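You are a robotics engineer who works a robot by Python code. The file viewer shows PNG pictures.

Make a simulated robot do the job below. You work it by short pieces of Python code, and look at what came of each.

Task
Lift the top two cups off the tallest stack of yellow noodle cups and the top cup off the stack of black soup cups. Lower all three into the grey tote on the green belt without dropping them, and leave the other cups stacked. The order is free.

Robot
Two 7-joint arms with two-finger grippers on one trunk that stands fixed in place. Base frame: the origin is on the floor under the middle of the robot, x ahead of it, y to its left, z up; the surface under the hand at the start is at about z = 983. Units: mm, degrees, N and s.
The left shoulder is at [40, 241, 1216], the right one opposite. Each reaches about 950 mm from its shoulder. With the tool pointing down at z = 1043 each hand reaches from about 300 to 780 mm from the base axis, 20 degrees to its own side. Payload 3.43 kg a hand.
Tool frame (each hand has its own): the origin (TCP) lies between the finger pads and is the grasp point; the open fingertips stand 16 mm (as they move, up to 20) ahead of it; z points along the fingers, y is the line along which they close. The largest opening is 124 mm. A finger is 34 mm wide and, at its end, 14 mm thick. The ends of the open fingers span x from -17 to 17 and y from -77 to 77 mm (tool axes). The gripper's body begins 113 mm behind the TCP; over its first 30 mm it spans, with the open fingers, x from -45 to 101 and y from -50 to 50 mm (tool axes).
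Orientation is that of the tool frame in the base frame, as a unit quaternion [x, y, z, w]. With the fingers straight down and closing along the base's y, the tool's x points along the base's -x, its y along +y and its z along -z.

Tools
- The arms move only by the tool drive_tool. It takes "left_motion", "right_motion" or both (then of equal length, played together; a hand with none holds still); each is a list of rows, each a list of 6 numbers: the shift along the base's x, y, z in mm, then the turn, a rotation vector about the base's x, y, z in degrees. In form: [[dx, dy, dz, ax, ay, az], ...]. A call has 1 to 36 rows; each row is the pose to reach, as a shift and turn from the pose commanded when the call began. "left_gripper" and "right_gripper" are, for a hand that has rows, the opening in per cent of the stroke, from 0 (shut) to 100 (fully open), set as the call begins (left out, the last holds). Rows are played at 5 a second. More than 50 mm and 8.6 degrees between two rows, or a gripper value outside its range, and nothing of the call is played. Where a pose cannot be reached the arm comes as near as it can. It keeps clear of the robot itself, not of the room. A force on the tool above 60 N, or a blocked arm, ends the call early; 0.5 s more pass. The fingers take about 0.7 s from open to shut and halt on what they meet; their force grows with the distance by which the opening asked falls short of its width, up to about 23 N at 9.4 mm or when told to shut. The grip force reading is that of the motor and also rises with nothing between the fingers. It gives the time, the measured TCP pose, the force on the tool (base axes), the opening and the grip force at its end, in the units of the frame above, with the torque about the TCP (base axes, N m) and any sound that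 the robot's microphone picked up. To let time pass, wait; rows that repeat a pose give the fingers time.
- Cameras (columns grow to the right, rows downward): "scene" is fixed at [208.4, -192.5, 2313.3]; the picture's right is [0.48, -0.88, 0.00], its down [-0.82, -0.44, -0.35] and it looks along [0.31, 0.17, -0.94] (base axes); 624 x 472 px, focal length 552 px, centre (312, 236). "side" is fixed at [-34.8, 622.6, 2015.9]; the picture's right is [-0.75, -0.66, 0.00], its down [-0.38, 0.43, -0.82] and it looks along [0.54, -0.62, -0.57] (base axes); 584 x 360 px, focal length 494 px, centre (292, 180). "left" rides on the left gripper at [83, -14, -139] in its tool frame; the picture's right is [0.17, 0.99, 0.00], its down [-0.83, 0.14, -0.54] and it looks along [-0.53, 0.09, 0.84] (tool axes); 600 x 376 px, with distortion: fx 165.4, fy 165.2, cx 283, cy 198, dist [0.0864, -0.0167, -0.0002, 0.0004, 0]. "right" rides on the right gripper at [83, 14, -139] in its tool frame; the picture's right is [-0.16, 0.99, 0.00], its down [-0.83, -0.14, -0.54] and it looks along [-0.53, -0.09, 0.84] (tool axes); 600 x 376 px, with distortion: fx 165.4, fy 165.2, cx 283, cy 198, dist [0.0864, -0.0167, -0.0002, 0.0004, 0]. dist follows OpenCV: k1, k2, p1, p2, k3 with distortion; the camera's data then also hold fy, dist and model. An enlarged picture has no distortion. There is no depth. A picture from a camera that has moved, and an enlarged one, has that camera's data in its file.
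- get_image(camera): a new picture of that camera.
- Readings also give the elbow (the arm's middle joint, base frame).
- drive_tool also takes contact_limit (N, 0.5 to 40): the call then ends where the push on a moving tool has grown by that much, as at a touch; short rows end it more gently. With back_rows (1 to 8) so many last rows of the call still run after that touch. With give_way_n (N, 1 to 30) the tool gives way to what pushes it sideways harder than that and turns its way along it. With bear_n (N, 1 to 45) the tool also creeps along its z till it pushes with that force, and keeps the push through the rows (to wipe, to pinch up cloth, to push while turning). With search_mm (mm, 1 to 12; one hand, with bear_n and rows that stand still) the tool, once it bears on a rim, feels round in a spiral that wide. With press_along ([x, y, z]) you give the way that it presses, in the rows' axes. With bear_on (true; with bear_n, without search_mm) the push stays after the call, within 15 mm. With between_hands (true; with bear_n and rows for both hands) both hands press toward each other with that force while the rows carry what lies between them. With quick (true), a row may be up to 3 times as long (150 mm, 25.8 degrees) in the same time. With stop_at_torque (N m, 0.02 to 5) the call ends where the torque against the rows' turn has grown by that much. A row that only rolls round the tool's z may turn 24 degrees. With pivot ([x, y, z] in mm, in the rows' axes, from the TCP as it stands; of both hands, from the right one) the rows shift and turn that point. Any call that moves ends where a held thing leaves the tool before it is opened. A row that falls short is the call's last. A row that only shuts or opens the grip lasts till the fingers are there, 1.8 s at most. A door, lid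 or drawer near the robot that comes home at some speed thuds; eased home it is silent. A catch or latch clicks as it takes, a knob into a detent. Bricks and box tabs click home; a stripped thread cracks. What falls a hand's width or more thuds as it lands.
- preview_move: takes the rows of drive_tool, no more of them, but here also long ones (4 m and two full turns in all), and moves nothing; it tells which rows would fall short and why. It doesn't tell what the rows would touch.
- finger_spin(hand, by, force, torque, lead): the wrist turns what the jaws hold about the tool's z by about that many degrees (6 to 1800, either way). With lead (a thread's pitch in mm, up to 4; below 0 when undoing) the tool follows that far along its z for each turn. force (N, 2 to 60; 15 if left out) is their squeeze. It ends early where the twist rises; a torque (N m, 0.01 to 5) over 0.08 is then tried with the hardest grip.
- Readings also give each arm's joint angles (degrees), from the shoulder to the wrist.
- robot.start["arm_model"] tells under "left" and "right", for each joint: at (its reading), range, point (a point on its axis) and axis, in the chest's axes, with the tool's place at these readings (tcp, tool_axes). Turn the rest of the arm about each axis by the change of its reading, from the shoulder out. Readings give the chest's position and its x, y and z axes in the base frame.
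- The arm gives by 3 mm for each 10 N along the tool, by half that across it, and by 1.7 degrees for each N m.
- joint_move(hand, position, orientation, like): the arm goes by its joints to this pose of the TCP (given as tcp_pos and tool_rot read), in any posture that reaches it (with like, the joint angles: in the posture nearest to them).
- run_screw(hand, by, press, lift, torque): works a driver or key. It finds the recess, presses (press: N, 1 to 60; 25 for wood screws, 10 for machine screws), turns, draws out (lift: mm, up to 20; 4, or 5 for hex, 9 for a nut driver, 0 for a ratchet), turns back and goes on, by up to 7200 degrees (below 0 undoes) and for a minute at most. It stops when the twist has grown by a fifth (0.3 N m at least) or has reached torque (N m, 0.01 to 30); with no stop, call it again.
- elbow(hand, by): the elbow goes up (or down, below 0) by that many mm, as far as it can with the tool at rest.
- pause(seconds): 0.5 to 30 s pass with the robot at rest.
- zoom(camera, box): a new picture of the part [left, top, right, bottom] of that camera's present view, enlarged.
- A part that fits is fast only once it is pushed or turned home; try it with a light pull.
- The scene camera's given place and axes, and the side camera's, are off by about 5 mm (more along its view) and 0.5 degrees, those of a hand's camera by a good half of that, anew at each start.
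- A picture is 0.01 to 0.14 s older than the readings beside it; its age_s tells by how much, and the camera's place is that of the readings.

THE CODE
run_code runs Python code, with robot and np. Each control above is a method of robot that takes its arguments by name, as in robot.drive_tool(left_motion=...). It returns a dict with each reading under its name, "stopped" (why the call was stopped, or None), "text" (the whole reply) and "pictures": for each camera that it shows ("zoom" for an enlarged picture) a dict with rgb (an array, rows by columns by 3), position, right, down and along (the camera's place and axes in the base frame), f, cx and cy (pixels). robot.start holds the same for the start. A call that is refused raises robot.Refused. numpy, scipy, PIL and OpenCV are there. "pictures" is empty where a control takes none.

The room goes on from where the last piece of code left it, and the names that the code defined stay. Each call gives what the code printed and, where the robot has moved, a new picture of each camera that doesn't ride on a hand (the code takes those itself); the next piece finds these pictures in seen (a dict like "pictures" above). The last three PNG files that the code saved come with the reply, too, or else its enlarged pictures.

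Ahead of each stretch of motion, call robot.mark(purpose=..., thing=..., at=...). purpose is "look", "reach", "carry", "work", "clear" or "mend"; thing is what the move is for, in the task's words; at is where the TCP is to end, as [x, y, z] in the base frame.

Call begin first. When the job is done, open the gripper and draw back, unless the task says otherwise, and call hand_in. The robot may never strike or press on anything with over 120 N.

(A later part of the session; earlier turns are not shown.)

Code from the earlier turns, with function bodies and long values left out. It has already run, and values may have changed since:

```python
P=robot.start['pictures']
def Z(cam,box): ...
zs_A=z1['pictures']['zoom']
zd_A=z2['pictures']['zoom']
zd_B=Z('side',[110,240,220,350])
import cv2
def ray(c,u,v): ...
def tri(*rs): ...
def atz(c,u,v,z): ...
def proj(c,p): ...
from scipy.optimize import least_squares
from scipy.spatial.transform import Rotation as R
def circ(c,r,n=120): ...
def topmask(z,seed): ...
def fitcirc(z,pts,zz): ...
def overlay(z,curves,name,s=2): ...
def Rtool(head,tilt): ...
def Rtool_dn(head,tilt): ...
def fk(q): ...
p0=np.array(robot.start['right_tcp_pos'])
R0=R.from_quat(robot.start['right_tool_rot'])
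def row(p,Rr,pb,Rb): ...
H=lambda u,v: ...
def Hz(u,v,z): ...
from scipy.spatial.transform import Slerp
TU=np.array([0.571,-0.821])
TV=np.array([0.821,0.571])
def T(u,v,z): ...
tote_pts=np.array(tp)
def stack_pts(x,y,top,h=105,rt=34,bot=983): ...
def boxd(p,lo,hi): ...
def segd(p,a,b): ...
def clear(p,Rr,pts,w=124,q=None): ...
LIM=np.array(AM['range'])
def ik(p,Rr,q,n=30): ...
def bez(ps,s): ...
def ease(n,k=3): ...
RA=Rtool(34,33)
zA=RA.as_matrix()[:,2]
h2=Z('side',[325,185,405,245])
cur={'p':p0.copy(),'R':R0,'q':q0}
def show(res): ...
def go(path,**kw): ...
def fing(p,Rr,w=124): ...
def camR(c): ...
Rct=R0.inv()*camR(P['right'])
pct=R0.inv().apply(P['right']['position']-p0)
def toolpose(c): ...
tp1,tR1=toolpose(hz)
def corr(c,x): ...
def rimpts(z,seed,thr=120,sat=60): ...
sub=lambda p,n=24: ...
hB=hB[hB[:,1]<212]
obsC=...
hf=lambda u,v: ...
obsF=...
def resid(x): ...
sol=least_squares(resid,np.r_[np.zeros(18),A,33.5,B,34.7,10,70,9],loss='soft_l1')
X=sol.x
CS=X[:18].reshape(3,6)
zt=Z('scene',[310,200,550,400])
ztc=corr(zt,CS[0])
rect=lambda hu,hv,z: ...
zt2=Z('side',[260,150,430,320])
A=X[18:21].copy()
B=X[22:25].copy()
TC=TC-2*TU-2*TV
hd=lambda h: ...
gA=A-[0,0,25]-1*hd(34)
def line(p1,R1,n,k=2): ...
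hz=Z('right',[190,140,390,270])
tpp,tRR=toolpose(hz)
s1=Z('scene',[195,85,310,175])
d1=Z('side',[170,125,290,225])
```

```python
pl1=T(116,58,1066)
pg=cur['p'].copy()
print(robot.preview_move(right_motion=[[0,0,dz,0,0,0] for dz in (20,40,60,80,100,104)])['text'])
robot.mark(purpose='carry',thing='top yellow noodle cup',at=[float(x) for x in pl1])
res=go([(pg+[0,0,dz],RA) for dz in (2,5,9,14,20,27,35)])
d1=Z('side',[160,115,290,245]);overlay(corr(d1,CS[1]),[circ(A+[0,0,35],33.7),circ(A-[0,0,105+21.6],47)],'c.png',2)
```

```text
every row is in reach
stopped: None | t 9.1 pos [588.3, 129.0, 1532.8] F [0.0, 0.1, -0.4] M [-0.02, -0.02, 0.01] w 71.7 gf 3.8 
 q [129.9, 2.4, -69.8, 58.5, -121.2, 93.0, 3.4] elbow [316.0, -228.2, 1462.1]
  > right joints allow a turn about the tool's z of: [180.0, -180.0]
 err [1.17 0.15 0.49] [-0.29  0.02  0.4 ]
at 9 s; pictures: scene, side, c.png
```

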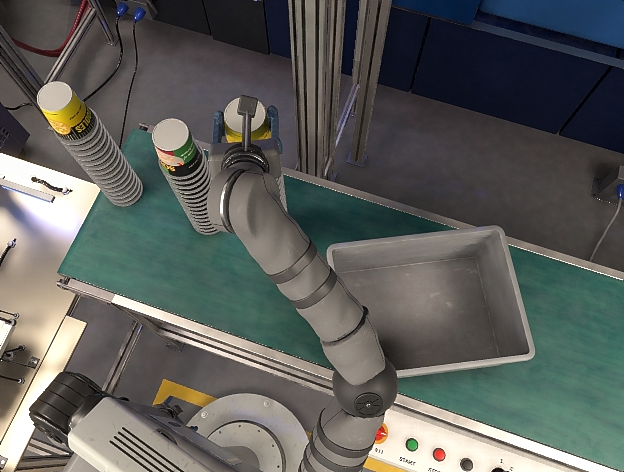

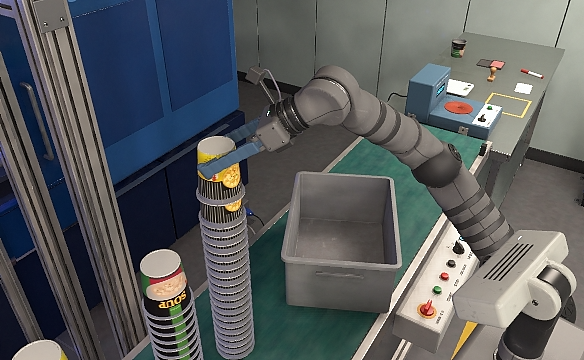

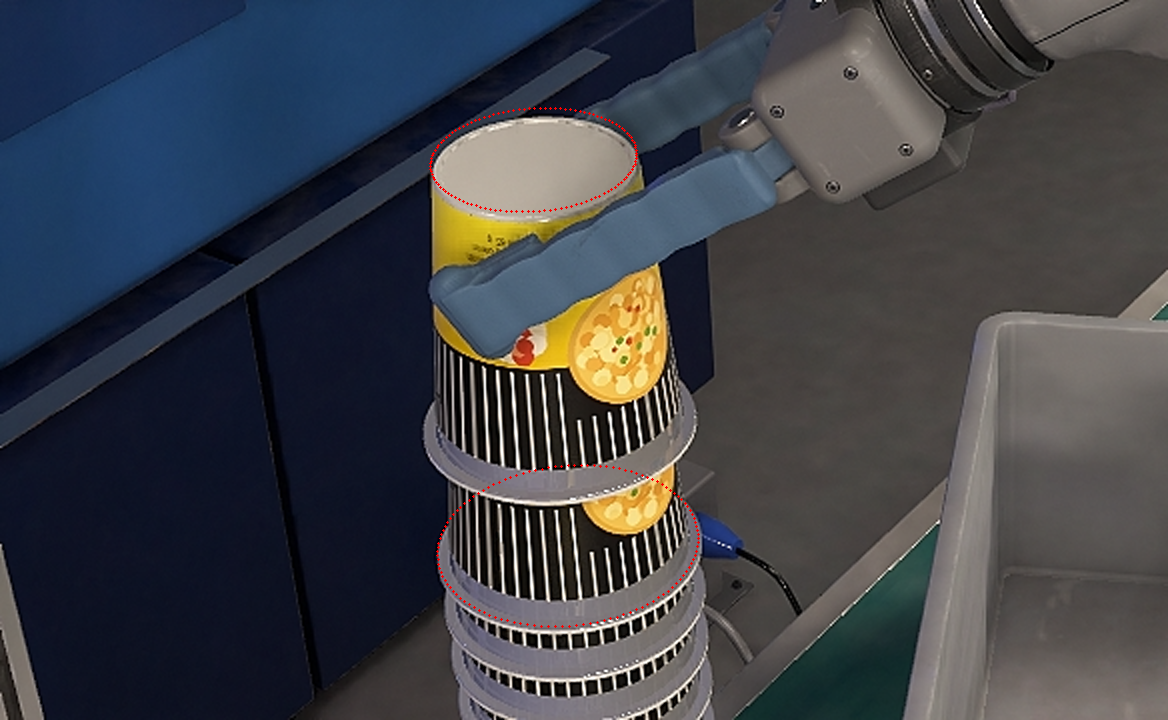

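```python
def cup_pts(p): return stack_pts(p[0],p[1],986+105,bot=986)
def best(us,vs,hs,tilt,z,others,w=86):
    out=[]
    pts=np.vstack([tote_pts]+[cup_pts(o) for o in others])
    for u in us:
        for v in vs:
            cw=min(184-abs(u),134-abs(v))-47
            for o in others: cw=min(cw,np.linalg.norm((T(u,v,0)-o)[:2])-94)
            for h in hs:
                c=clear(T(u,v,z)+3*hd(h),Rtool(h,tilt),pts,w=w);c['cup']=round(float(cw))
                out.append((min(c['cup'],c['fing'],c['body']/2,c['wrist']/2),u,v,h,c))
    out.sort(key=lambda t:-t[0]);return out[:4]
for o in best(range(108,125,4),range(54,75,4),range(-40,-14,4),33,1069,[]):print(o)
for o in best(range(100,125,4),range(-70,-45,4),range(-92,-59,4),33,1069,[T(120,62,0)]):print(o)
for o in best(range(-124,-100,4),range(30,71,8),range(80,111,6),37,1059,[T(120,62,0),T(116,-58,0)]):print(o)
def resample(P_,Rs,vmax=38,amax=6.5,k=3,k0=None):
    P_=np.array(P_);d=np.linalg.norm(np.diff(P_,axis=0),axis=1)/vmax
    a=np.array([np.degrees((Rs[i+1]*Rs[i].inv()).magnitude()) for i in range(len(Rs)-1)])/amax
    L=np.r_[0,np.cumsum(np.maximum(np.maximum(d,a),1e-9))];n=int(np.ceil(L[-1]))+k-1
    sl=Slerp(L,R.concatenate(Rs))
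    return [(np.array([np.interp(l,L,P_[:,j]) for j in range(3)]),sl(min(l,L[-1]))) for l in ease(n,k)*L[-1]]
sm=lambda s:(lambda t:t*t*(3-2*t))(np.clip(s,0,1))
def sim(path,obst,w=75,held=None,q=None):
    q=cur['q'] if q is None else q
    for p,Rr in path:
        q,e=ik(p,Rr,q);c=clear(p,Rr,obst,w=w,q=q);k=min(c,key=c.get)
        hc=''
        if held: 
            dr=np.linalg.norm(obst[:,:2]-p[:2],axis=1)-47;dz=np.maximum(p[2]-held-obst[:,2],obst[:,2]-p[2]-25)
            hc=round(float((np.hypot(np.maximum(dr,0),np.maximum(dz,0))).min()))
        print(p.round(),q.round(),round(e,1),fk(q)[2][3].round(),k,c[k],'cup',hc)
    return q
pl1=T(120,62,1069)+3*hd(-28);h1_=-28
top=pg+[0,0,100];ab1=np.array([*(pl1-12*hd(h1_))[:2],1275])
ss=np.linspace(0,1,60)
pathc=[(pg+[0,0,dz],RA) for dz in (44,58,74,89,100)]+resample([bez([top,top+[-10,-90,25],ab1+[0,0,270],ab1],s) for s in ss],[Rtool(34+(h1_-34)*sm(s),33) for s in ss])
sA=stack_pts(A[0],A[1],A[2]-21.6)
qq=sim(pathc+[(pl1+[0,0,dz],Rtool(h1_,33)) for dz in (150,100,50,0)],np.vstack([sA,tote_pts]),held=83)
print(robot.preview_move(right_motion=[row(p,Rr,cur['p'],cur['R']) for p,Rr in pathc+[(pl1,Rtool(h1_,33))]])['text'])
```

```text
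(18, 108, 54, -40, {'fing': 18, 'body': 41, 'cam': 88, 'wrist': 45, 'cup': 29})
(18, 108, 54, -36, {'fing': 18, 'body': 48, 'cam': 92, 'wrist': 49, 'cup': 29})
(18, 112, 54, -36, {'fing': 18, 'body': 48, 'cam': 92, 'wrist': 53, 'cup': 25})
(18, 116, 54, -36, {'fing': 18, 'body': 48, 'cam': 92, 'wrist': 56, 'cup': 21})
(14.5, 100, -54, -64, {'fing': 15, 'body': 29, 'cam': 53, 'wrist': 34, 'cup': 24})
(14, 100, -58, -76, {'fing': 14, 'body': 47, 'cam': 65, 'wrist': 44, 'cup': 28})
(14, 100, -58, -72, {'fing': 14, 'body': 40, 'cam': 60, 'wrist': 39, 'cup': 28})
(14, 104, -58, -76, {'fing': 14, 'body': 47, 'cam': 65, 'wrist': 47, 'cup': 27})
(22.0, -112, 46, 110, {'fing': 25, 'body': 44, 'cam': 66, 'wrist': 57, 'cup': 25})
(21.5, -112, 30, 110, {'fing': 31, 'body': 43, 'cam': 82, 'wrist': 54, 'cup': 25})
(21.5, -112, 38, 104, {'fing': 26, 'body': 43, 'cam': 80, 'wrist': 53, 'cup': 25})
(21.5, -112, 38, 110, {'fing': 31, 'body': 43, 'cam': 74, 'wrist': 55, 'cup': 25})
[ 587.  129. 1541.] [ 131.    2.  -70.   56. -121.   93.    2.] 0.2 [ 311. -223. 1464.] fing 16 cup 0
[ 587.  129. 1555.] [ 132.    0.  -70.   52. -120.   94.   -0.] 0.0 [ 303. -213. 1471.] fing 30 cup 0
[ 587.  129. 1571.] [ 134.   -2.  -69.   46. -119.   95.   -4.] 0.0 [ 294. -199. 1478.] fing 46 cup 0
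[ 587.  129. 1586.] [ 136.   -5.  -69.   40. -118.   96.   -8.] 0.0 [ 283. -183. 1485.] fing 61 cup 3
[ 587.  129. 1597.] [ 138.   -7.  -69.   34. -117.   97.  -11.] 0.0 [ 274. -169. 1490.] fing 72 cup 14
[ 586.  117. 1600.] [ 138.   -5.  -70.   36. -118.   97.  -11.] 0.0 [ 276. -181. 1491.] fing 74 cup 16
[ 588.   92. 1602.] [ 137.   -1.  -70.   41. -118.   98.   -9.] 0.0 [ 279. -204. 1493.] fing 76 cup 18
[ 592.   54. 1600.] [ 137.    4.  -72.   47. -120.  100.   -6.] 0.0 [ 282. -236. 1492.] fing 74 cup 16
[ 598.   17. 1595.] [ 137.    8.  -74.   52. -122.  101.   -3.] 0.0 [ 283. -264. 1491.] fing 75 cup 35
[ 605.  -19. 1588.] [ 137.   12.  -76.   57. -124.  102.   -0.] 0.0 [ 283. -290. 1488.] fing 89 cup 70
[ 612.  -55. 1579.] [ 137.   16.  -78.   61. -126.  103.    3.] 0.0 [ 281. -313. 1484.] fing 113 cup 105
[ 620.  -90. 1567.] [ 137.   19.  -80.   65. -128.  105.    6.] 0.0 [ 279. -334. 1479.] fing 142 cup 140
[ 627. -124. 1553.] [ 137.   23.  -82.   68. -131.  106.    9.] 0.0 [ 278. -354. 1473.] fing 170 cup 173
[ 635. -157. 1537.] [ 136.   26.  -84.   71. -133.  106.   11.] 0.0 [ 276. -372. 1466.] fing 197 cup 206
[ 643. -189. 1519.] [ 136.   29.  -86.   75. -136.  107.   15.] 0.0 [ 274. -389. 1457.] upper 206 cup 234
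[ 651. -220. 1498.] [ 135.   31.  -89.   78. -139.  108.   18.] 0.0 [ 274. -405. 1448.] upper 206 cup 251
[ 658. -248. 1474.] [ 134.   34.  -91.   81. -141.  108.   21.] 0.0 [ 273. -420. 1437.] upper 206 cup 227
[ 665. -274. 1447.] [ 132.   36.  -93.   83. -144.  108.   25.] 0.0 [ 274. -433. 1425.] upper 206 cup 200
[ 670. -296. 1417.] [ 130.   39.  -95.   87. -147.  109.   28.] 0.0 [ 274. -446. 1412.] upper 206 cup 171
[ 675. -314. 1385.] [ 128.   41.  -96.   90. -150.  108.   32.] 0.0 [ 276. -458. 1397.] fing 196 cup 139
[ 679. -327. 1349.] [ 126.   43.  -98.   93. -152.  108.   36.] 0.0 [ 277. -469. 1381.] fing 162 cup 106
[ 681. -335. 1313.] [ 123.   45.  -99.   96. -155.  107.   40.] 0.0 [ 279. -478. 1364.] fing 126 cup 72
[ 682. -337. 1288.] [ 121.   46.  -99.   99. -157.  106.   43.] 0.0 [ 281. -483. 1353.] fing 102 cup 49
[ 682. -337. 1275.] [ 120.   46. -100.  100. -157.  106.   45.] 0.0 [ 281. -486. 1347.] fing 90 cup 39
[ 692. -343. 1219.] [ 114.   48. -101.  102. -161.  102.   50.] 0.0 [ 287. -493. 1320.] fing 37 cup 16
[ 692. -343. 1169.] [ 110.   49. -103.  104. -164.   99.   56.] 0.2 [ 290. -497. 1300.] fing 16 cup 16
[ 692. -343. 1119.] [ 111.   48. -112.  106. -164.   93.   66.] 1.1 [ 293. -495. 1301.] fing 14 cup 16
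[ 692. -343. 1069.] [ 113.   46. -123.  106. -164.   87.   77.] 2.0 [ 301. -485. 1306.] fing 14 cup 16
every row is in reach
at 9 s; pictures: scene, side
```

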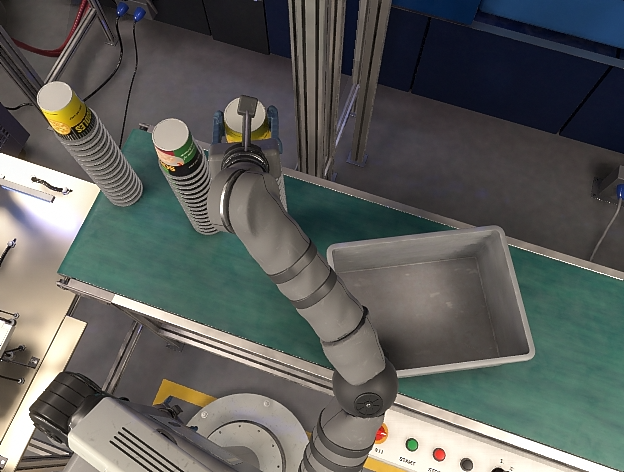

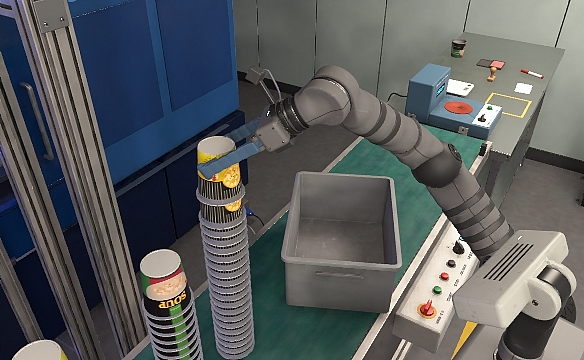

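```python
def prev(path): return robot.preview_move(right_motion=[row(p,Rr,cur['p'],cur['R']) for p,Rr in path])['text']
def family(p,Rr,q):
    out=[]
    rng=np.random.default_rng(0)
    for i in range(40):
        qs=np.array(q)+rng.normal(0,35,7);qs[4]=rng.uniform(-164,164);qs[5]=abs(qs[5]);qs[6]=rng.uniform(-170,170)
        qq,e=ik(p,Rr,np.clip(qs,LIM[:,0],LIM[:,1]),n=50)
        if e<1: out.append(qq)
    out.sort(key=lambda q:-fk(q)[2][3][2]);return out
for (u,v,h,t) in ((120,62,-28,33),(104,-56,-64,33),(104,-56,-72,33),(116,-50,-58,33),(-112,46,95,33),(-112,46,105,33),(-116,60,88,33)):
    p=T(u,v,1069);Rr=Rtool(h,t)
    print((u,v,h,t),prev([(top,RA),(np.array([*p[:2],1400.]),Rr),(p+[0,0,200],Rr),(p+[0,0,100],Rr),(p,Rr)]))
for (u,v,h,t) in ((104,-56,-66,33),(-112,46,100,33)):
    p=T(u,v,1069);Rr=Rtool(h,t);print(u,v,h)
    for q in family(p,Rr,cur['q'])[::3]: print(q.round(),fk(q)[2][3].round(),clear(p,Rr,tote_pts,86,q))
```

```text
(120, 62, -28, 33) every row is in reach
(104, -56, -64, 33) every row is in reach
(104, -56, -72, 33) every row is in reach
(116, -50, -58, 33) every row is in reach
(-112, 46, 95, 33) every row is in reach
(-112, 46, 105, 33) every row is in reach
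(-116, 60, 88, 33) every row is in reach
104 -56 -66
[ 129.   28. -147.  108. -142.  106.  104.] [ 314. -400. 1403.] {'fing': 14, 'body': 32, 'cam': 54, 'wrist': 36, 'fore': 41, 'upper': 183}
[ 126.   31. -142.  108. -148.  111.   99.] [ 315. -416. 1387.] {'fing': 14, 'body': 32, 'cam': 54, 'wrist': 36, 'fore': 41, 'upper': 181}
[ 118.   39. -129.  108. -164.  126.   86.] [ 316. -452. 1338.] {'fing': 14, 'body': 32, 'cam': 54, 'wrist': 36, 'fore': 30, 'upper': 171}
[ 118.   39. -129.  108. -164.  126.   86.] [ 316. -452. 1338.] {'fing': 14, 'body': 32, 'cam': 54, 'wrist': 36, 'fore': 30, 'upper': 171}
[ 100.   46. -105.  108.  164.  152.   58.] [ 316. -481. 1256.] {'fing': 14, 'body': 32, 'cam': 54, 'wrist': 36, 'fore': 3, 'upper': 136}
[ 40.  11. -15. 108.  64. 164. -30.] [ 294. -303.  957.] {'fing': 14, 'body': 32, 'cam': 54, 'wrist': 36, 'fore': -53, 'upper': 48}
[ 40.  11. -15. 108.  64. 164. -30.] [ 294. -303.  957.] {'fing': 14, 'body': 32, 'cam': 54, 'wrist': 36, 'fore': -53, 'upper': 48}
[ 40.  11. -15. 108.  64. 164. -30.] [ 294. -303.  957.] {'fing': 14, 'body': 32, 'cam': 54, 'wrist': 36, 'fore': -53, 'upper': 48}
[ 38. -11.   4. 108.  75. 123. -14.] [ 284. -174.  950.] {'fing': 14, 'body': 32, 'cam': 54, 'wrist': 36, 'fore': -52, 'upper': 22}
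-112 46 100
[ 123.   40. -147.   86.  -14.   74. -129.] [ 298. -465. 1351.] {'fing': 26, 'body': 41, 'cam': 82, 'wrist': 45, 'fore': 23, 'upper': 189}
[ 105.   51. -114.   86.  -43.   77. -110.] [ 286. -510. 1266.] {'fing': 26, 'body': 41, 'cam': 82, 'wrist': 45, 'fore': 1, 'upper': 176}
[  89.   53.  -91.   86.  -59.   83. -102.] [ 283. -517. 1213.] {'fing': 26, 'body': 41, 'cam': 82, 'wrist': 45, 'fore': -14, 'upper': 165}
[ 67.  49. -56.  86. -83.  97. -96.] [ 285. -502. 1130.] {'fing': 26, 'body': 41, 'cam': 82, 'wrist': 45, 'fore': -42, 'upper': 151}
[ 58.  44. -40.  86. -98. 108. -97.] [ 289. -479. 1087.] {'fing': 26, 'body': 41, 'cam': 82, 'wrist': 45, 'fore': -54, 'upper': 144}
[  51.   36.  -25.   86. -115.  122. -100.] [ 295. -445. 1048.] {'fing': 26, 'body': 41, 'cam': 82, 'wrist': 45, 'fore': -54, 'upper': 123}
[  51.   35.  -24.   86. -117.  123. -101.] [ 296. -441. 1044.] {'fing': 26, 'body': 41, 'cam': 82, 'wrist': 45, 'fore': -53, 'upper': 120}
at 9 s; pictures: scene, side
```

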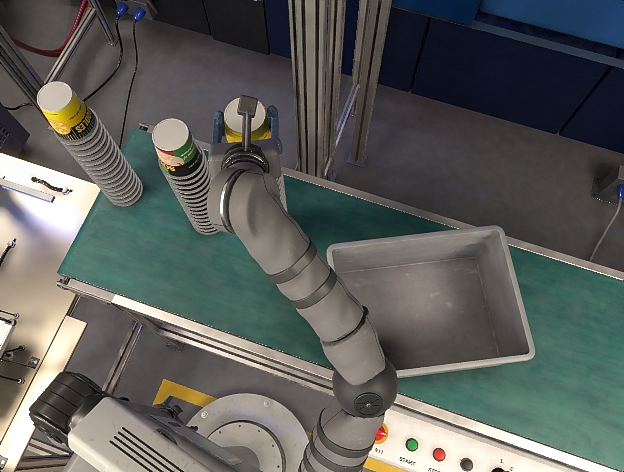

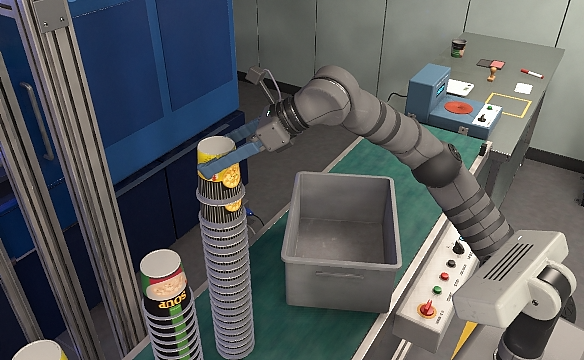

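```python
robot.mark(purpose='carry',thing='top yellow noodle cup',at=[float(x) for x in pl1])
res=go(pathc,right_gripper=52.5)
hz=Z('right',[170,120,410,290]);tpp,tRR=toolpose(hz);print(tpp)
overlay(corr(hz,CS[2]),[rect(186,136,1162),rect(184,134,986),circ(T(120,62,986),47)],'a.png')
d1=Z('side',[260,95,430,235]);cc=tpp-3*hd(h1_)
overlay(corr(d1,CS[1]),[circ(cc+[0,0,22],33.7,40),circ(cc-[0,0,83],47,40)],'c.png')
sim([(pl1+[0,0,dz],Rtool(h1_,33)) for dz in (150,100,50,0)],tote_pts,held=83)
```

```text
stopped: None | t 14.3 pos [680.6, -335.9, 1273.7] F [0.0, -0.8, 0.5] M [0.04, -0.02, -0.01] w 70.0 gf 9.5 
 q [123.2, 46.1, -104.3, 99.9, -153.9, 102.6, 47.4] elbow [276.1, -484.1, 1360.4]
  > right joints allow a turn about the tool's z of: [130.0, -240.0]
 err [-1.09  1.49 -1.3 ] [0.1  0.15 0.25]
[ 683.54 -336.87 1274.23]
[ 692. -343. 1219.] [ 118.   47. -106.  102. -158.   99.   53.] 0.0 [ 283. -491. 1334.] fing 37 cup 16
[ 692. -343. 1169.] [ 113.   48. -107.  104. -162.   97.   58.] 0.0 [ 288. -495. 1312.] fing 16 cup 16
[ 692. -343. 1119.] [ 111.   48. -112.  106. -164.   93.   66.] 0.6 [ 292. -495. 1301.] fing 14 cup 16
[ 692. -343. 1069.] [ 113.   46. -123.  106. -164.   87.   77.] 2.0 [ 301. -485. 1306.] fing 14 cup 16
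at 14 s; pictures: scene, side, a.png, c.png
```

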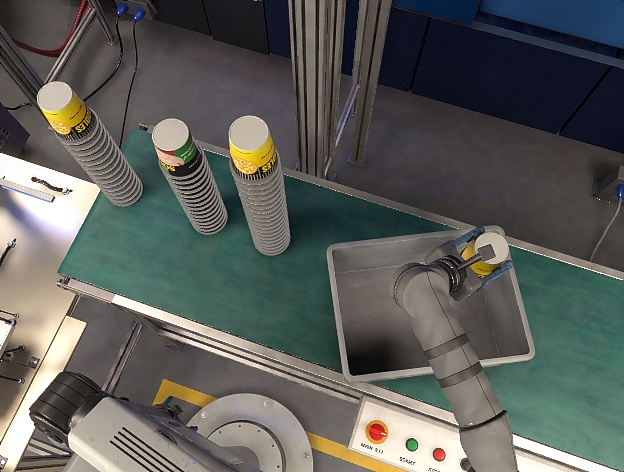

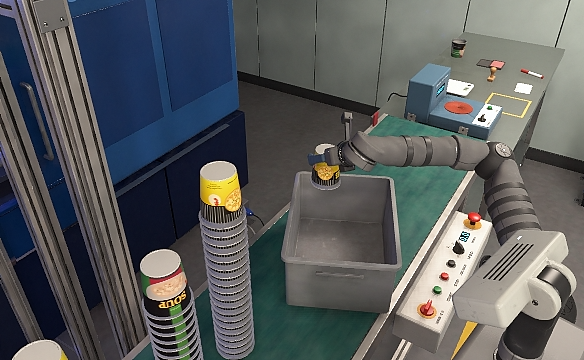

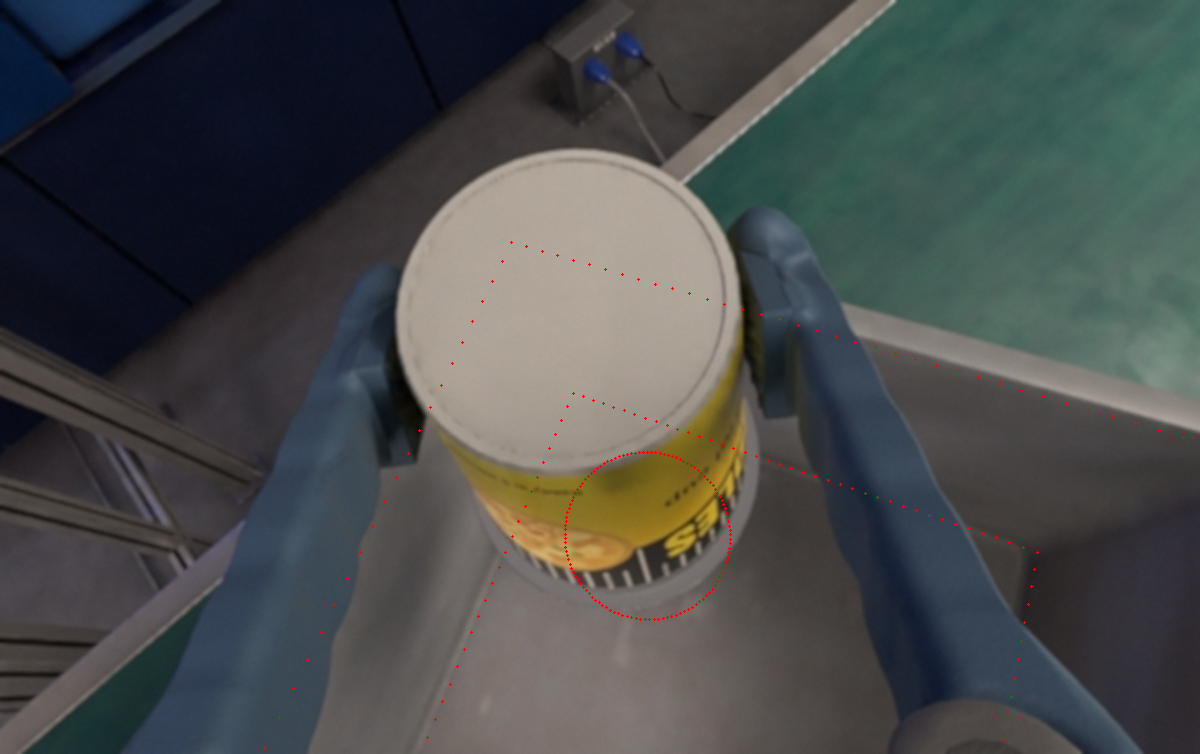

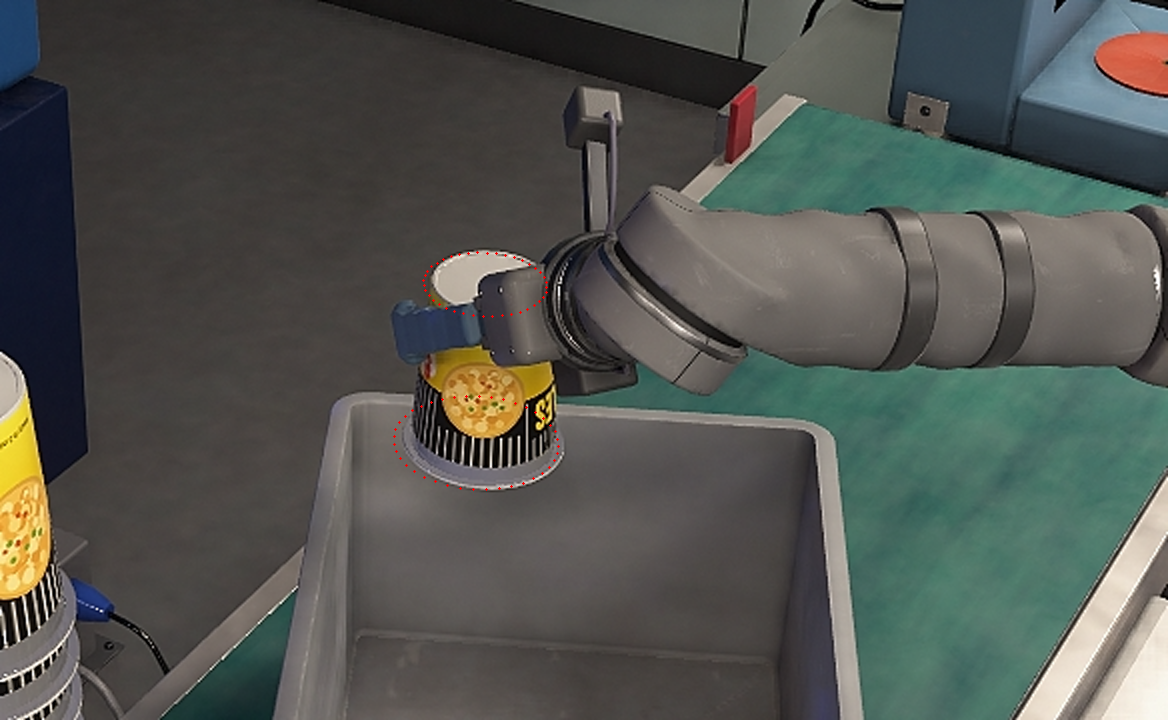

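```python
R1=Rtool(h1_,33)
a=cur['p'].copy();e=pl1+[0,0,14]
res=go([(bez([a,pl1+[0,0,120],e],s),R1) for s in ease(8,3)])
if res['stopped'] is None and np.linalg.norm(res['right_force'])<3:
    res=go([(pl1+[0,0,dz],R1) for dz in (10,7,4,2,0,-2,-4,-6)],contact_limit=2.5)
hz=Z('right',[170,120,410,290]);tpp,tRR=toolpose(hz);print(tpp)
overlay(corr(hz,CS[2]),[rect(184,134,986),circ(T(120,62,986),47)],'a.png')
d1=Z('side',[270,140,430,290]);overlay(corr(d1,CS[1]),[circ(T(120,62,986),47,40)],'c.png')
```

```text
stopped: None | t 16.3 pos [694.7, -343.6, 1081.9] F [0.3, -0.3, 0.9] M [-0.02, 0.0, -0.02] w 70.0 gf 9.5 
 q [112.1, 46.5, -119.4, 105.6, -163.8, 88.1, 73.4] elbow [297.1, -488.0, 1306.7]
  > right joints allow a turn about the tool's z of: [100.0, -260.0]
 err [ 2.41 -0.57 -1.1 ] [0.02 0.07 0.36]
stopped: stopped in row 8 (right hand): the force on the tool changed by as much as was asked; the commanded pose now lies on the row's line, as far along as the tool got | t 18.4 pos [692.9, -342.1, 1069.0] F [0.2, 0.4, 0.6] M [-0.04, -0.02, 0.06] w 70.0 gf 9.2 
 q [113.4, 45.2, -123.6, 106.0, -163.4, 86.2, 77.5] elbow [297.9, -483.3, 1309.1]
  > right joints allow a turn about the tool's z of: [90.0, -260.0]
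  > stopped in row 8 (right hand): the force on the tool changed by as much as was asked; the commanded pose now lies on the row's line, as far along as the tool got
 err [0. 0. 0.] [0. 0. 0.]
[ 695.38 -342.05 1069.7 ]
at 18 s; pictures: scene, side, a.png, c.png
```

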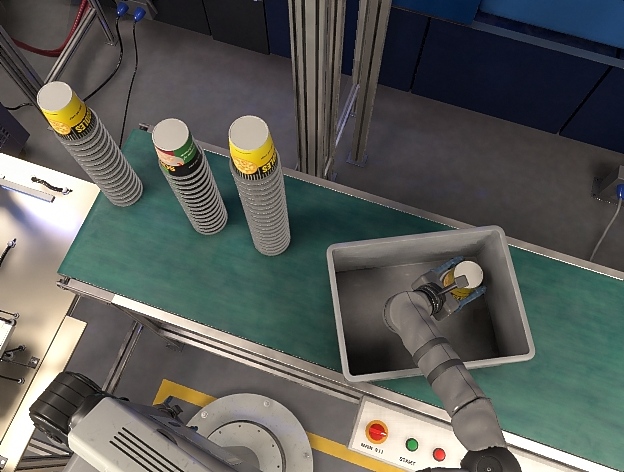

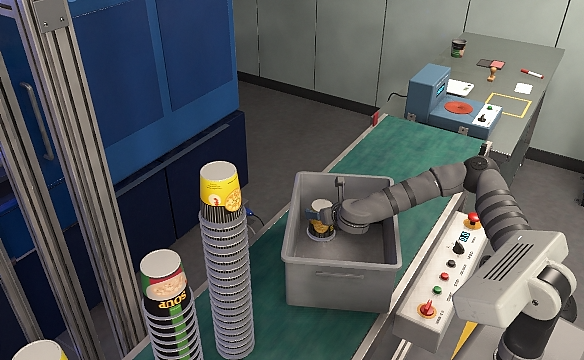

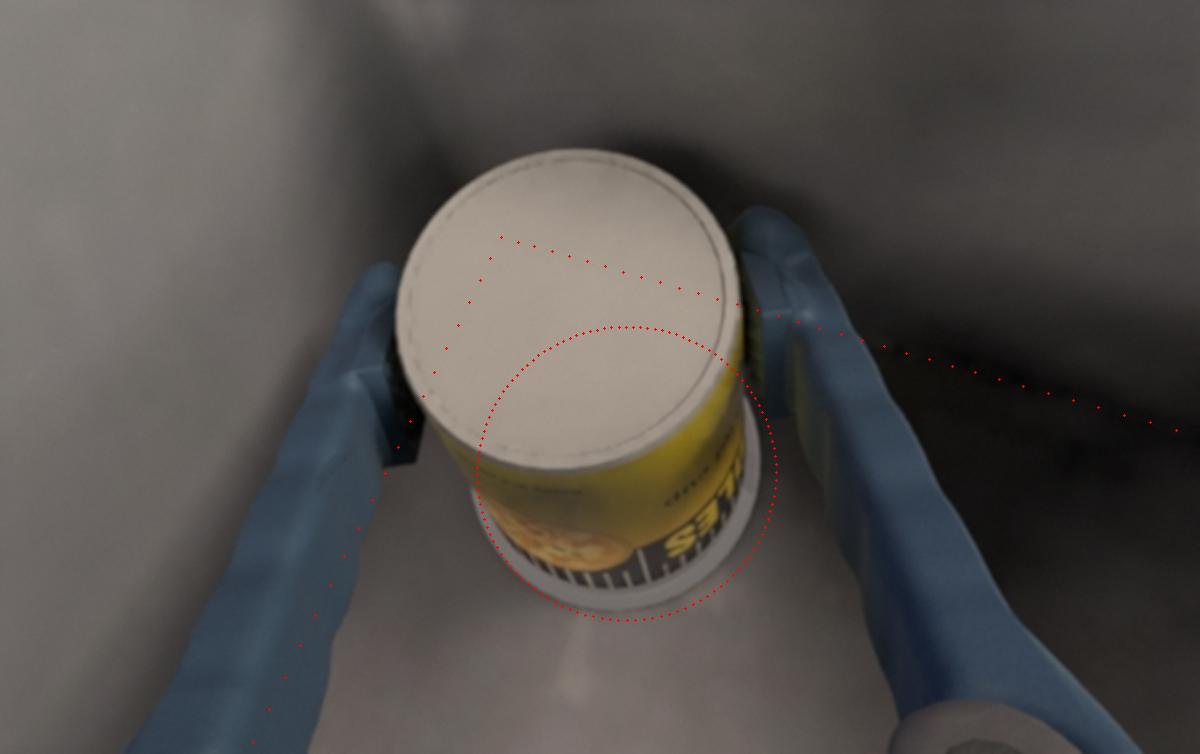

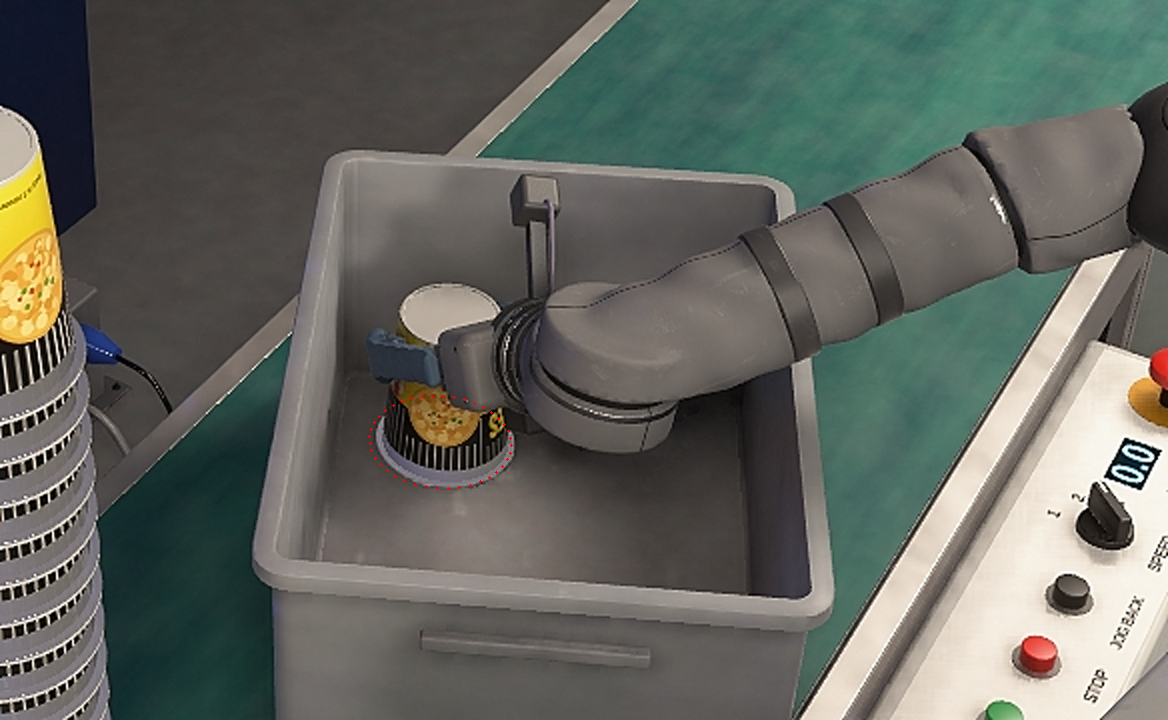

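```python
def meas_top(guess,r):
    obs=[]
    for k,cam in ((0,'scene'),(1,'side')):
        u,v=proj(corr(P[cam],CS[k]),guess)[0]
        z=Z(cam,[int(u-55),int(v-40),int(u+55),int(v+40)]);c=corr(z,CS[k]);s=proj(c,guess)[0].astype(int)
        obs.append((c,sub(topmask(z,s),40)))
    def f(x): return np.concatenate([np.linalg.norm(np.array([atz(c,u,v,x[2]) for u,v in pts])[:,:2]-x[:2],axis=1)-x[3] for c,pts in obs])
    s=least_squares(f,[*guess,r],loss='soft_l1',f_scale=.5);print('top',s.x,'rms',np.std(s.fun));return s.x[:3]
A2=meas_top(A-[0,0,21.6],33.7)
assert np.linalg.norm(A2-(A-[0,0,21.6]))<8
gA2=A2-[0,0,26]-1*hd(34);preA2=gA2-85*zA
a=cur['p'].copy();up=a+[0,0,150]-14*hd(h1_)
Pp=[bez([a,a+[0,0,60],up],s) for s in ss[:-1]]+[bez([up,up+[-25,12,170],preA2-110*zA+[40,-60,-30],preA2],s) for s in ss]
Rp=[R1]*(len(ss)-1)+[Rtool(h1_+(34-h1_)*sm(s*1.05),33) for s in ss]
pth=resample(Pp,Rp,vmax=42)
sA=stack_pts(*A2)
sim(pth,np.vstack([sA,tote_pts]),w=87);print(prev(pth))
```

```text
top [ 586.56  132.   1498.75   34.01] rms 0.2246875894452378
[ 693. -342. 1083.] [ 115.   45. -123.  106. -162.   87.   76.] 0.0 [ 298. -483. 1316.] fing 9 cup 
[ 692. -341. 1110.] [ 118.   45. -123.  106. -160.   88.   74.] 0.0 [ 292. -484. 1329.] fing 9 cup 
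[ 689. -340. 1151.] [ 122.   45. -121.  106. -156.   89.   69.] 0.0 [ 283. -483. 1347.] fing 11 cup 
[ 684. -337. 1192.] [ 126.   45. -120.  105. -152.   91.   65.] 0.0 [ 275. -482. 1366.] fing 21 cup 
[ 678. -334. 1232.] [ 130.   45. -119.  104. -149.   93.   61.] 0.0 [ 266. -479. 1383.] fing 49 cup 
[ 669. -323. 1271.] [ 133.   44. -118.  104. -145.   94.   56.] 0.0 [ 255. -477. 1399.] fing 86 cup 
[ 657. -305. 1306.] [ 136.   44. -115.  104. -141.   94.   52.] 0.0 [ 245. -475. 1412.] fing 120 cup 
[ 643. -283. 1337.] [ 139.   44. -113.  104. -137.   94.   48.] 0.0 [ 236. -473. 1423.] fing 151 cup 
[ 629. -258. 1366.] [ 141.   43. -110.  104. -133.   93.   44.] 0.0 [ 229. -471. 1432.] fing 179 cup 
[ 614. -230. 1392.] [ 142.   42. -107.  103. -129.   92.   40.] 0.0 [ 224. -466. 1441.] fing 205 cup 
[ 599. -200. 1416.] [ 143.   41. -104.  102. -124.   91.   36.] 0.0 [ 222. -461. 1448.] fing 216 cup 
[ 584. -168. 1438.] [ 144.   40. -100.  101. -120.   90.   32.] 0.0 [ 222. -452. 1456.] fing 192 cup 
[ 570. -135. 1458.] [ 144.   38.  -97.   99. -116.   89.   29.] 0.0 [ 224. -442. 1463.] fing 167 cup 
[ 557. -101. 1477.] [ 144.   36.  -94.   96. -112.   88.   25.] 0.0 [ 228. -429. 1470.] fing 135 cup 
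[ 544.  -65. 1493.] [ 143.   33.  -91.   93. -108.   87.   22.] 0.0 [ 234. -413. 1477.] fing 104 cup 
[ 534.  -28. 1506.] [ 143.   29.  -89.   90. -105.   86.   20.] 0.0 [ 241. -393. 1484.] fing 77 cup 
[ 525.   11. 1517.] [ 142.   25.  -86.   86. -103.   85.   17.] 0.0 [ 250. -369. 1490.] fing 59 cup 
[ 521.   51. 1522.] [ 142.   20.  -85.   82. -102.   84.   16.] 0.0 [ 258. -340. 1495.] fing 48 cup 
[ 523.   79. 1522.] [ 141.   17.  -85.   80. -102.   83.   17.] 0.0 [ 263. -317. 1498.] fing 41 cup 
[ 527.   92. 1519.] [ 141.   15.  -85.   78. -102.   82.   18.] 0.0 [ 266. -306. 1499.] fing 37 cup 
every row is in reach
at 18 s; pictures: scene, side, 068_zoom.png, 069_zoom.png
```

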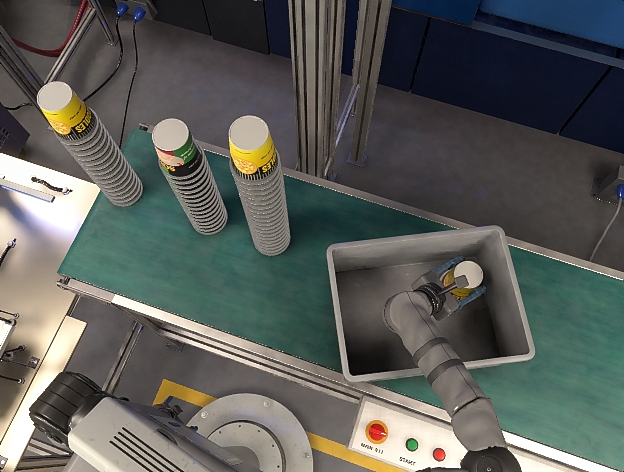

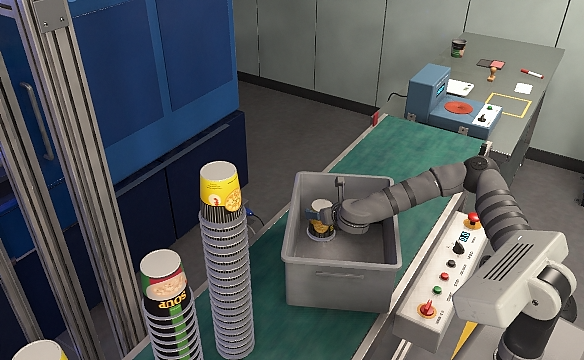

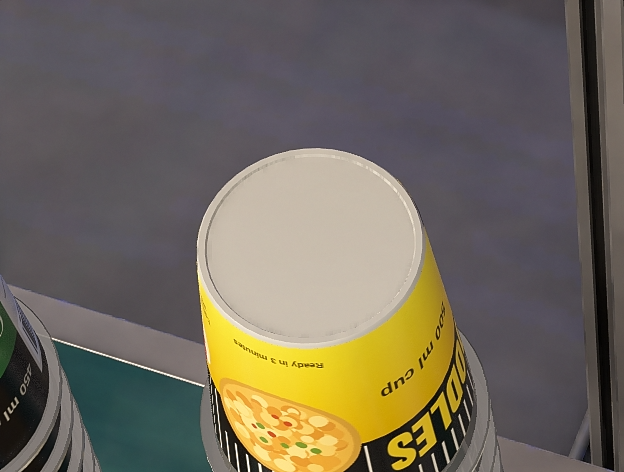

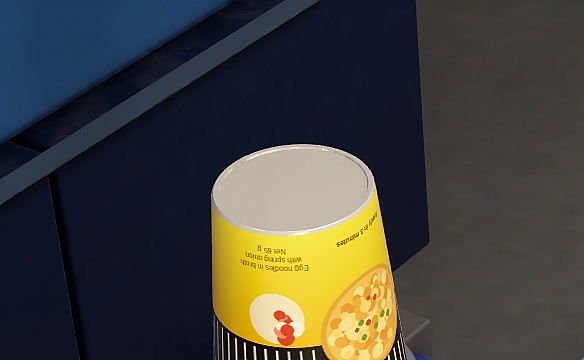

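```python
A2=(A2+A-[0,0,21.6])/2;sA=stack_pts(*A2)
RA2=Rtool(34,37);zA2=RA2.as_matrix()[:,2]
gA2=A2-[0,0,26]-2*hd(34)-[0,0.5,0];pre=gA2-70*zA2
a=cur['p'].copy();up=a+[0,0,130]-12*hd(h1_)
pth0=[(bez([a,a+[0,0,60],up],s),R1) for s in ease(5,2)]
Pp=[bez([up,up+[-25,12,190],pre-130*zA2,pre],s) for s in ss]+[pre+(gA2-pre)*s for s in np.linspace(0.1,1,10)]
Rp=[Rtool(h1_+(34-h1_)*sm(s*1.1),33+4*s) for s in ss]+[RA2]*10
pth=resample(Pp,Rp,vmax=40,k=4)
mn=min(min(clear(p,Rr,sA,w=104).values()) for p,Rr in pth);mt=min(min(clear(p,Rr,tote_pts,w=104).values()) for p,Rr in pth)
tx=prev(pth0+pth+[(gA2+[0,0,103],RA2)]);print(len(pth),mn,mt,tx)
assert mn>8 and mt>12 and tx=='every row is in reach'
robot.mark(purpose='clear',thing='top yellow noodle cup',at=[float(x) for x in up])
res=go([(cur['p'],cur['R'])],right_gripper=69)
assert res['right_width']>82
res=go(pth0)
assert res['stopped'] is None
robot.mark(purpose='reach',thing='second cup of the tallest stack of yellow noodle cups',at=[float(x) for x in gA2])
res=go(pth,right_gripper=84)
hz=Z('right',[190,140,390,270]);tpp,tRR=toolpose(hz)
print('cup axis in tool',tRR.inv().apply(A2-[0,0,25]-tpp),tpp)
overlay(corr(hz,CS[2]),[circ(A2,33.7)],'a.png')
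s1=Z('scene',[195,90,310,180]);overlay(corr(s1,CS[0]),[circ(A2,33.7)],'b.png',1)
```

```text
21 12 24 every row is in reach
stopped: None | t 18.9 pos [692.9, -342.1, 1068.9] F [-0.2, -0.8, -0.9] M [0.02, 0.02, 0.03] w 85.9 gf 0.1 
 q [113.4, 45.2, -123.6, 106.0, -163.4, 86.2, 77.5] elbow [297.9, -483.3, 1309.1]
  > right joints allow a turn about the tool's z of: [90.0, -260.0]
 err [ 0.   0.  -0.1] [-0.02  0.11 -0.16]
stopped: None | t 20.4 pos [682.3, -337.4, 1198.5] F [0.4, 0.0, -0.7] M [-0.01, 0.0, 0.0] w 85.9 gf 0.0 
 q [125.4, 45.4, -118.4, 104.7, -152.2, 92.7, 63.0] elbow [274.0, -484.4, 1367.5]
  > right joints allow a turn about the tool's z of: [120.0, -250.0]
 err [-0.   -0.93 -0.5 ] [ 0.18  0.23 -0.11]
stopped: None | t 25.0 pos [585.6, 130.2, 1474.3] F [0.0, -0.8, 0.4] M [0.07, -0.01, 0.01] w 104.0 gf 0.1 
 q [134.3, 6.9, -86.0, 67.7, -104.5, 81.7, 12.8] elbow [299.1, -251.8, 1476.1]
  > right joints allow a turn about the tool's z of: [160.0, -180.0]
 err [-0.    0.52  0.57] [-0.11 -0.22 -0.03]
cup axis in tool [ 1.77 -0.54 -0.25] [ 586.85  130.38 1473.17]
at 25 s; pictures: scene, side, a.png, b.png
```

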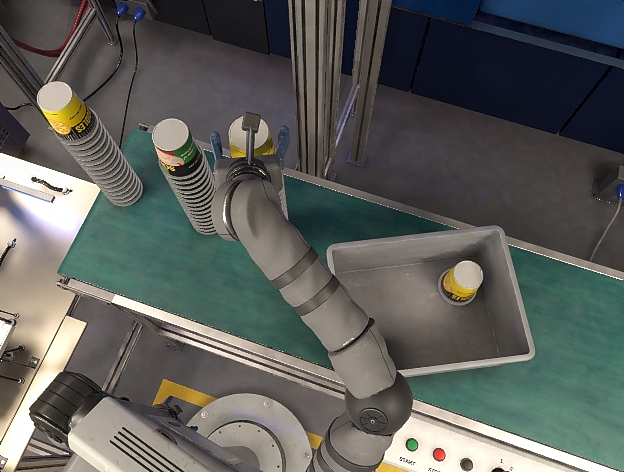

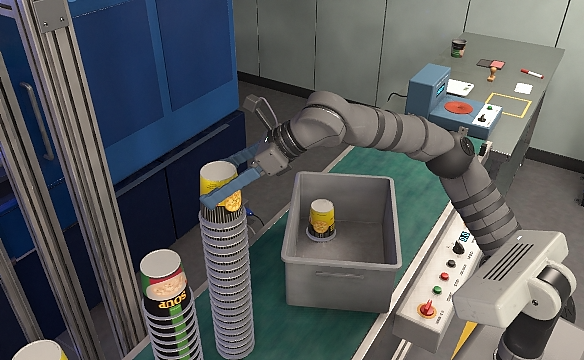

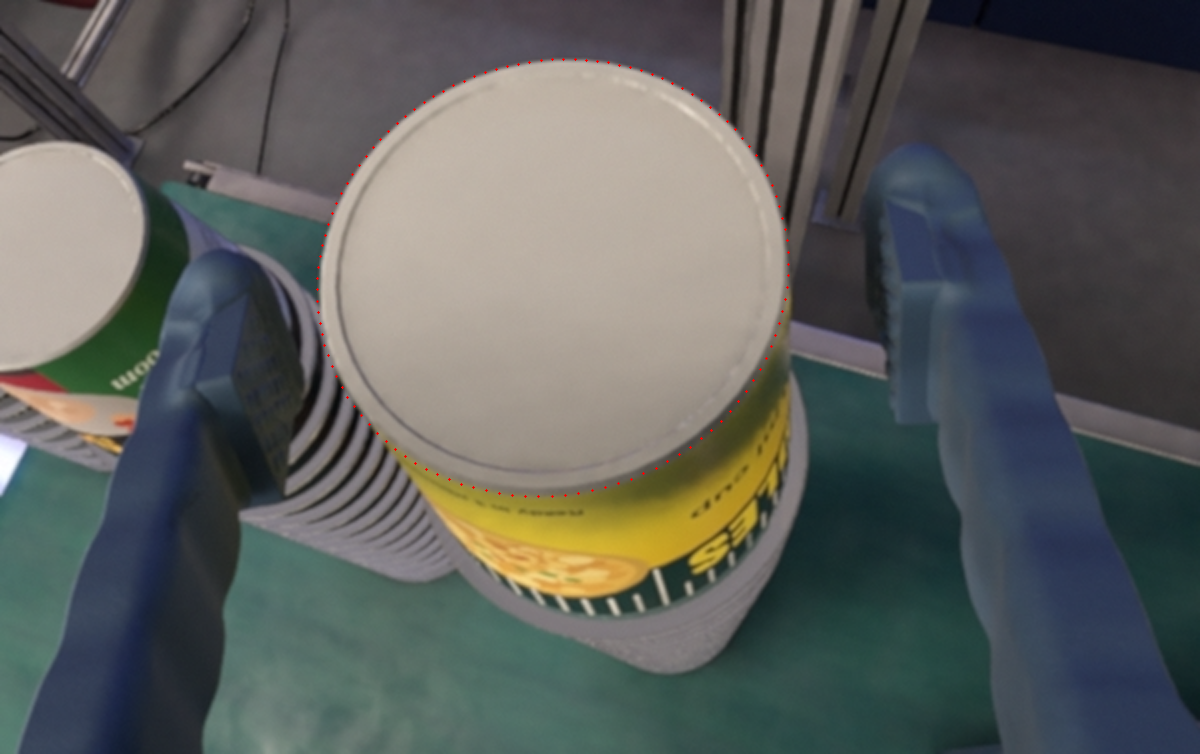

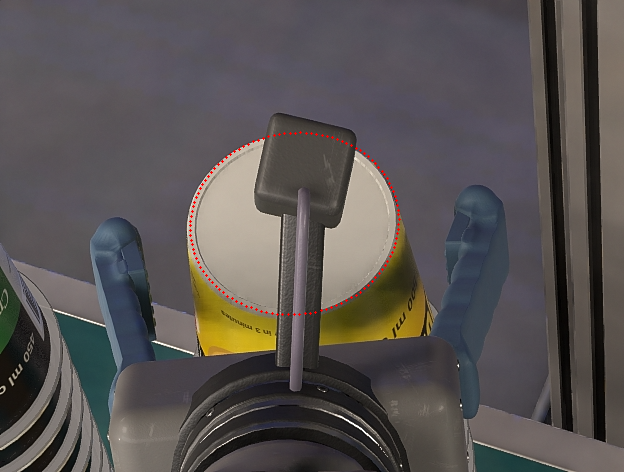

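```python
zz_=Z('scene',[420,245,510,315]);c_=corr(zz_,CS[0]);s_=proj(c_,T(120,62,1091))[0].astype(int)
f_,sd=fitcirc(c_,topmask(zz_,s_),1091);c1=np.array([f_[0],f_[1],0]);print('cup 1',f_,sd,(c1[:2]-TC)@TU,(c1[:2]-TC)@TV)
for o in best(range(100,125,4),range(-66,-45,4),range(-76,-55,4),37,1067,[c1]):print(o)
res=go([(cur['p'],cur['R'])],right_gripper=55.5)
assert res['right_grasp_force']>3
pg=cur['p'].copy();pl2=T(112,-56,1067)
robot.mark(purpose='carry',thing='second yellow noodle cup',at=[float(x) for x in pl2])
res=go([(pg+[0,0,dz],RA2) for dz in (2,5,9,14,20,27,35)])
d1=Z('side',[160,125,290,255]);overlay(corr(d1,CS[1]),[circ(A2+[0,0,35],33.7),circ(A2-[0,0,105+21.6],47)],'c.png',2)
```

```text
cup 1 [ 691.09 -341.12   33.77] 0.17076559233858943 120.4337287383079 63.480300431116795
(15, 100, -54, -68, {'fing': 15, 'body': 36, 'cam': 57, 'wrist': 50, 'cup': 25})
(14.5, 100, -54, -64, {'fing': 15, 'body': 29, 'cam': 53, 'wrist': 48, 'cup': 25})
(14.5, 104, -54, -64, {'fing': 15, 'body': 29, 'cam': 53, 'wrist': 52, 'cup': 25})
(14, 100, -58, -72, {'fing': 14, 'body': 39, 'cam': 58, 'wrist': 53, 'cup': 29})
stopped: None | t 26.0 pos [585.3, 130.2, 1474.3] F [0.3, -0.6, 0.5] M [0.0, -0.03, 0.04] w 73.7 gf 8.2 
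 q [134.3, 6.9, -86.1, 67.8, -104.6, 81.7, 12.8] elbow [299.1, -251.8, 1476.1]
  > right joints allow a turn about the tool's z of: [160.0, -180.0]
 err [-0.3   0.52  0.57] [-0.1  -0.43 -0.21]
stopped: None | t 27.8 pos [584.7, 129.4, 1508.7] F [-0.5, 0.2, -0.1] M [0.0, -0.03, -0.03] w 72.3 gf 5.8 
 q [136.8, 3.7, -85.6, 58.8, -102.2, 85.0, 6.1] elbow [290.7, -234.7, 1484.3]
  > right joints allow a turn about the tool's z of: [170.0, -170.0]
 err [-0.9  -0.28 -0.03] [-0.04 -0.09  0.03]
at 28 s; pictures: scene, side, c.png
```

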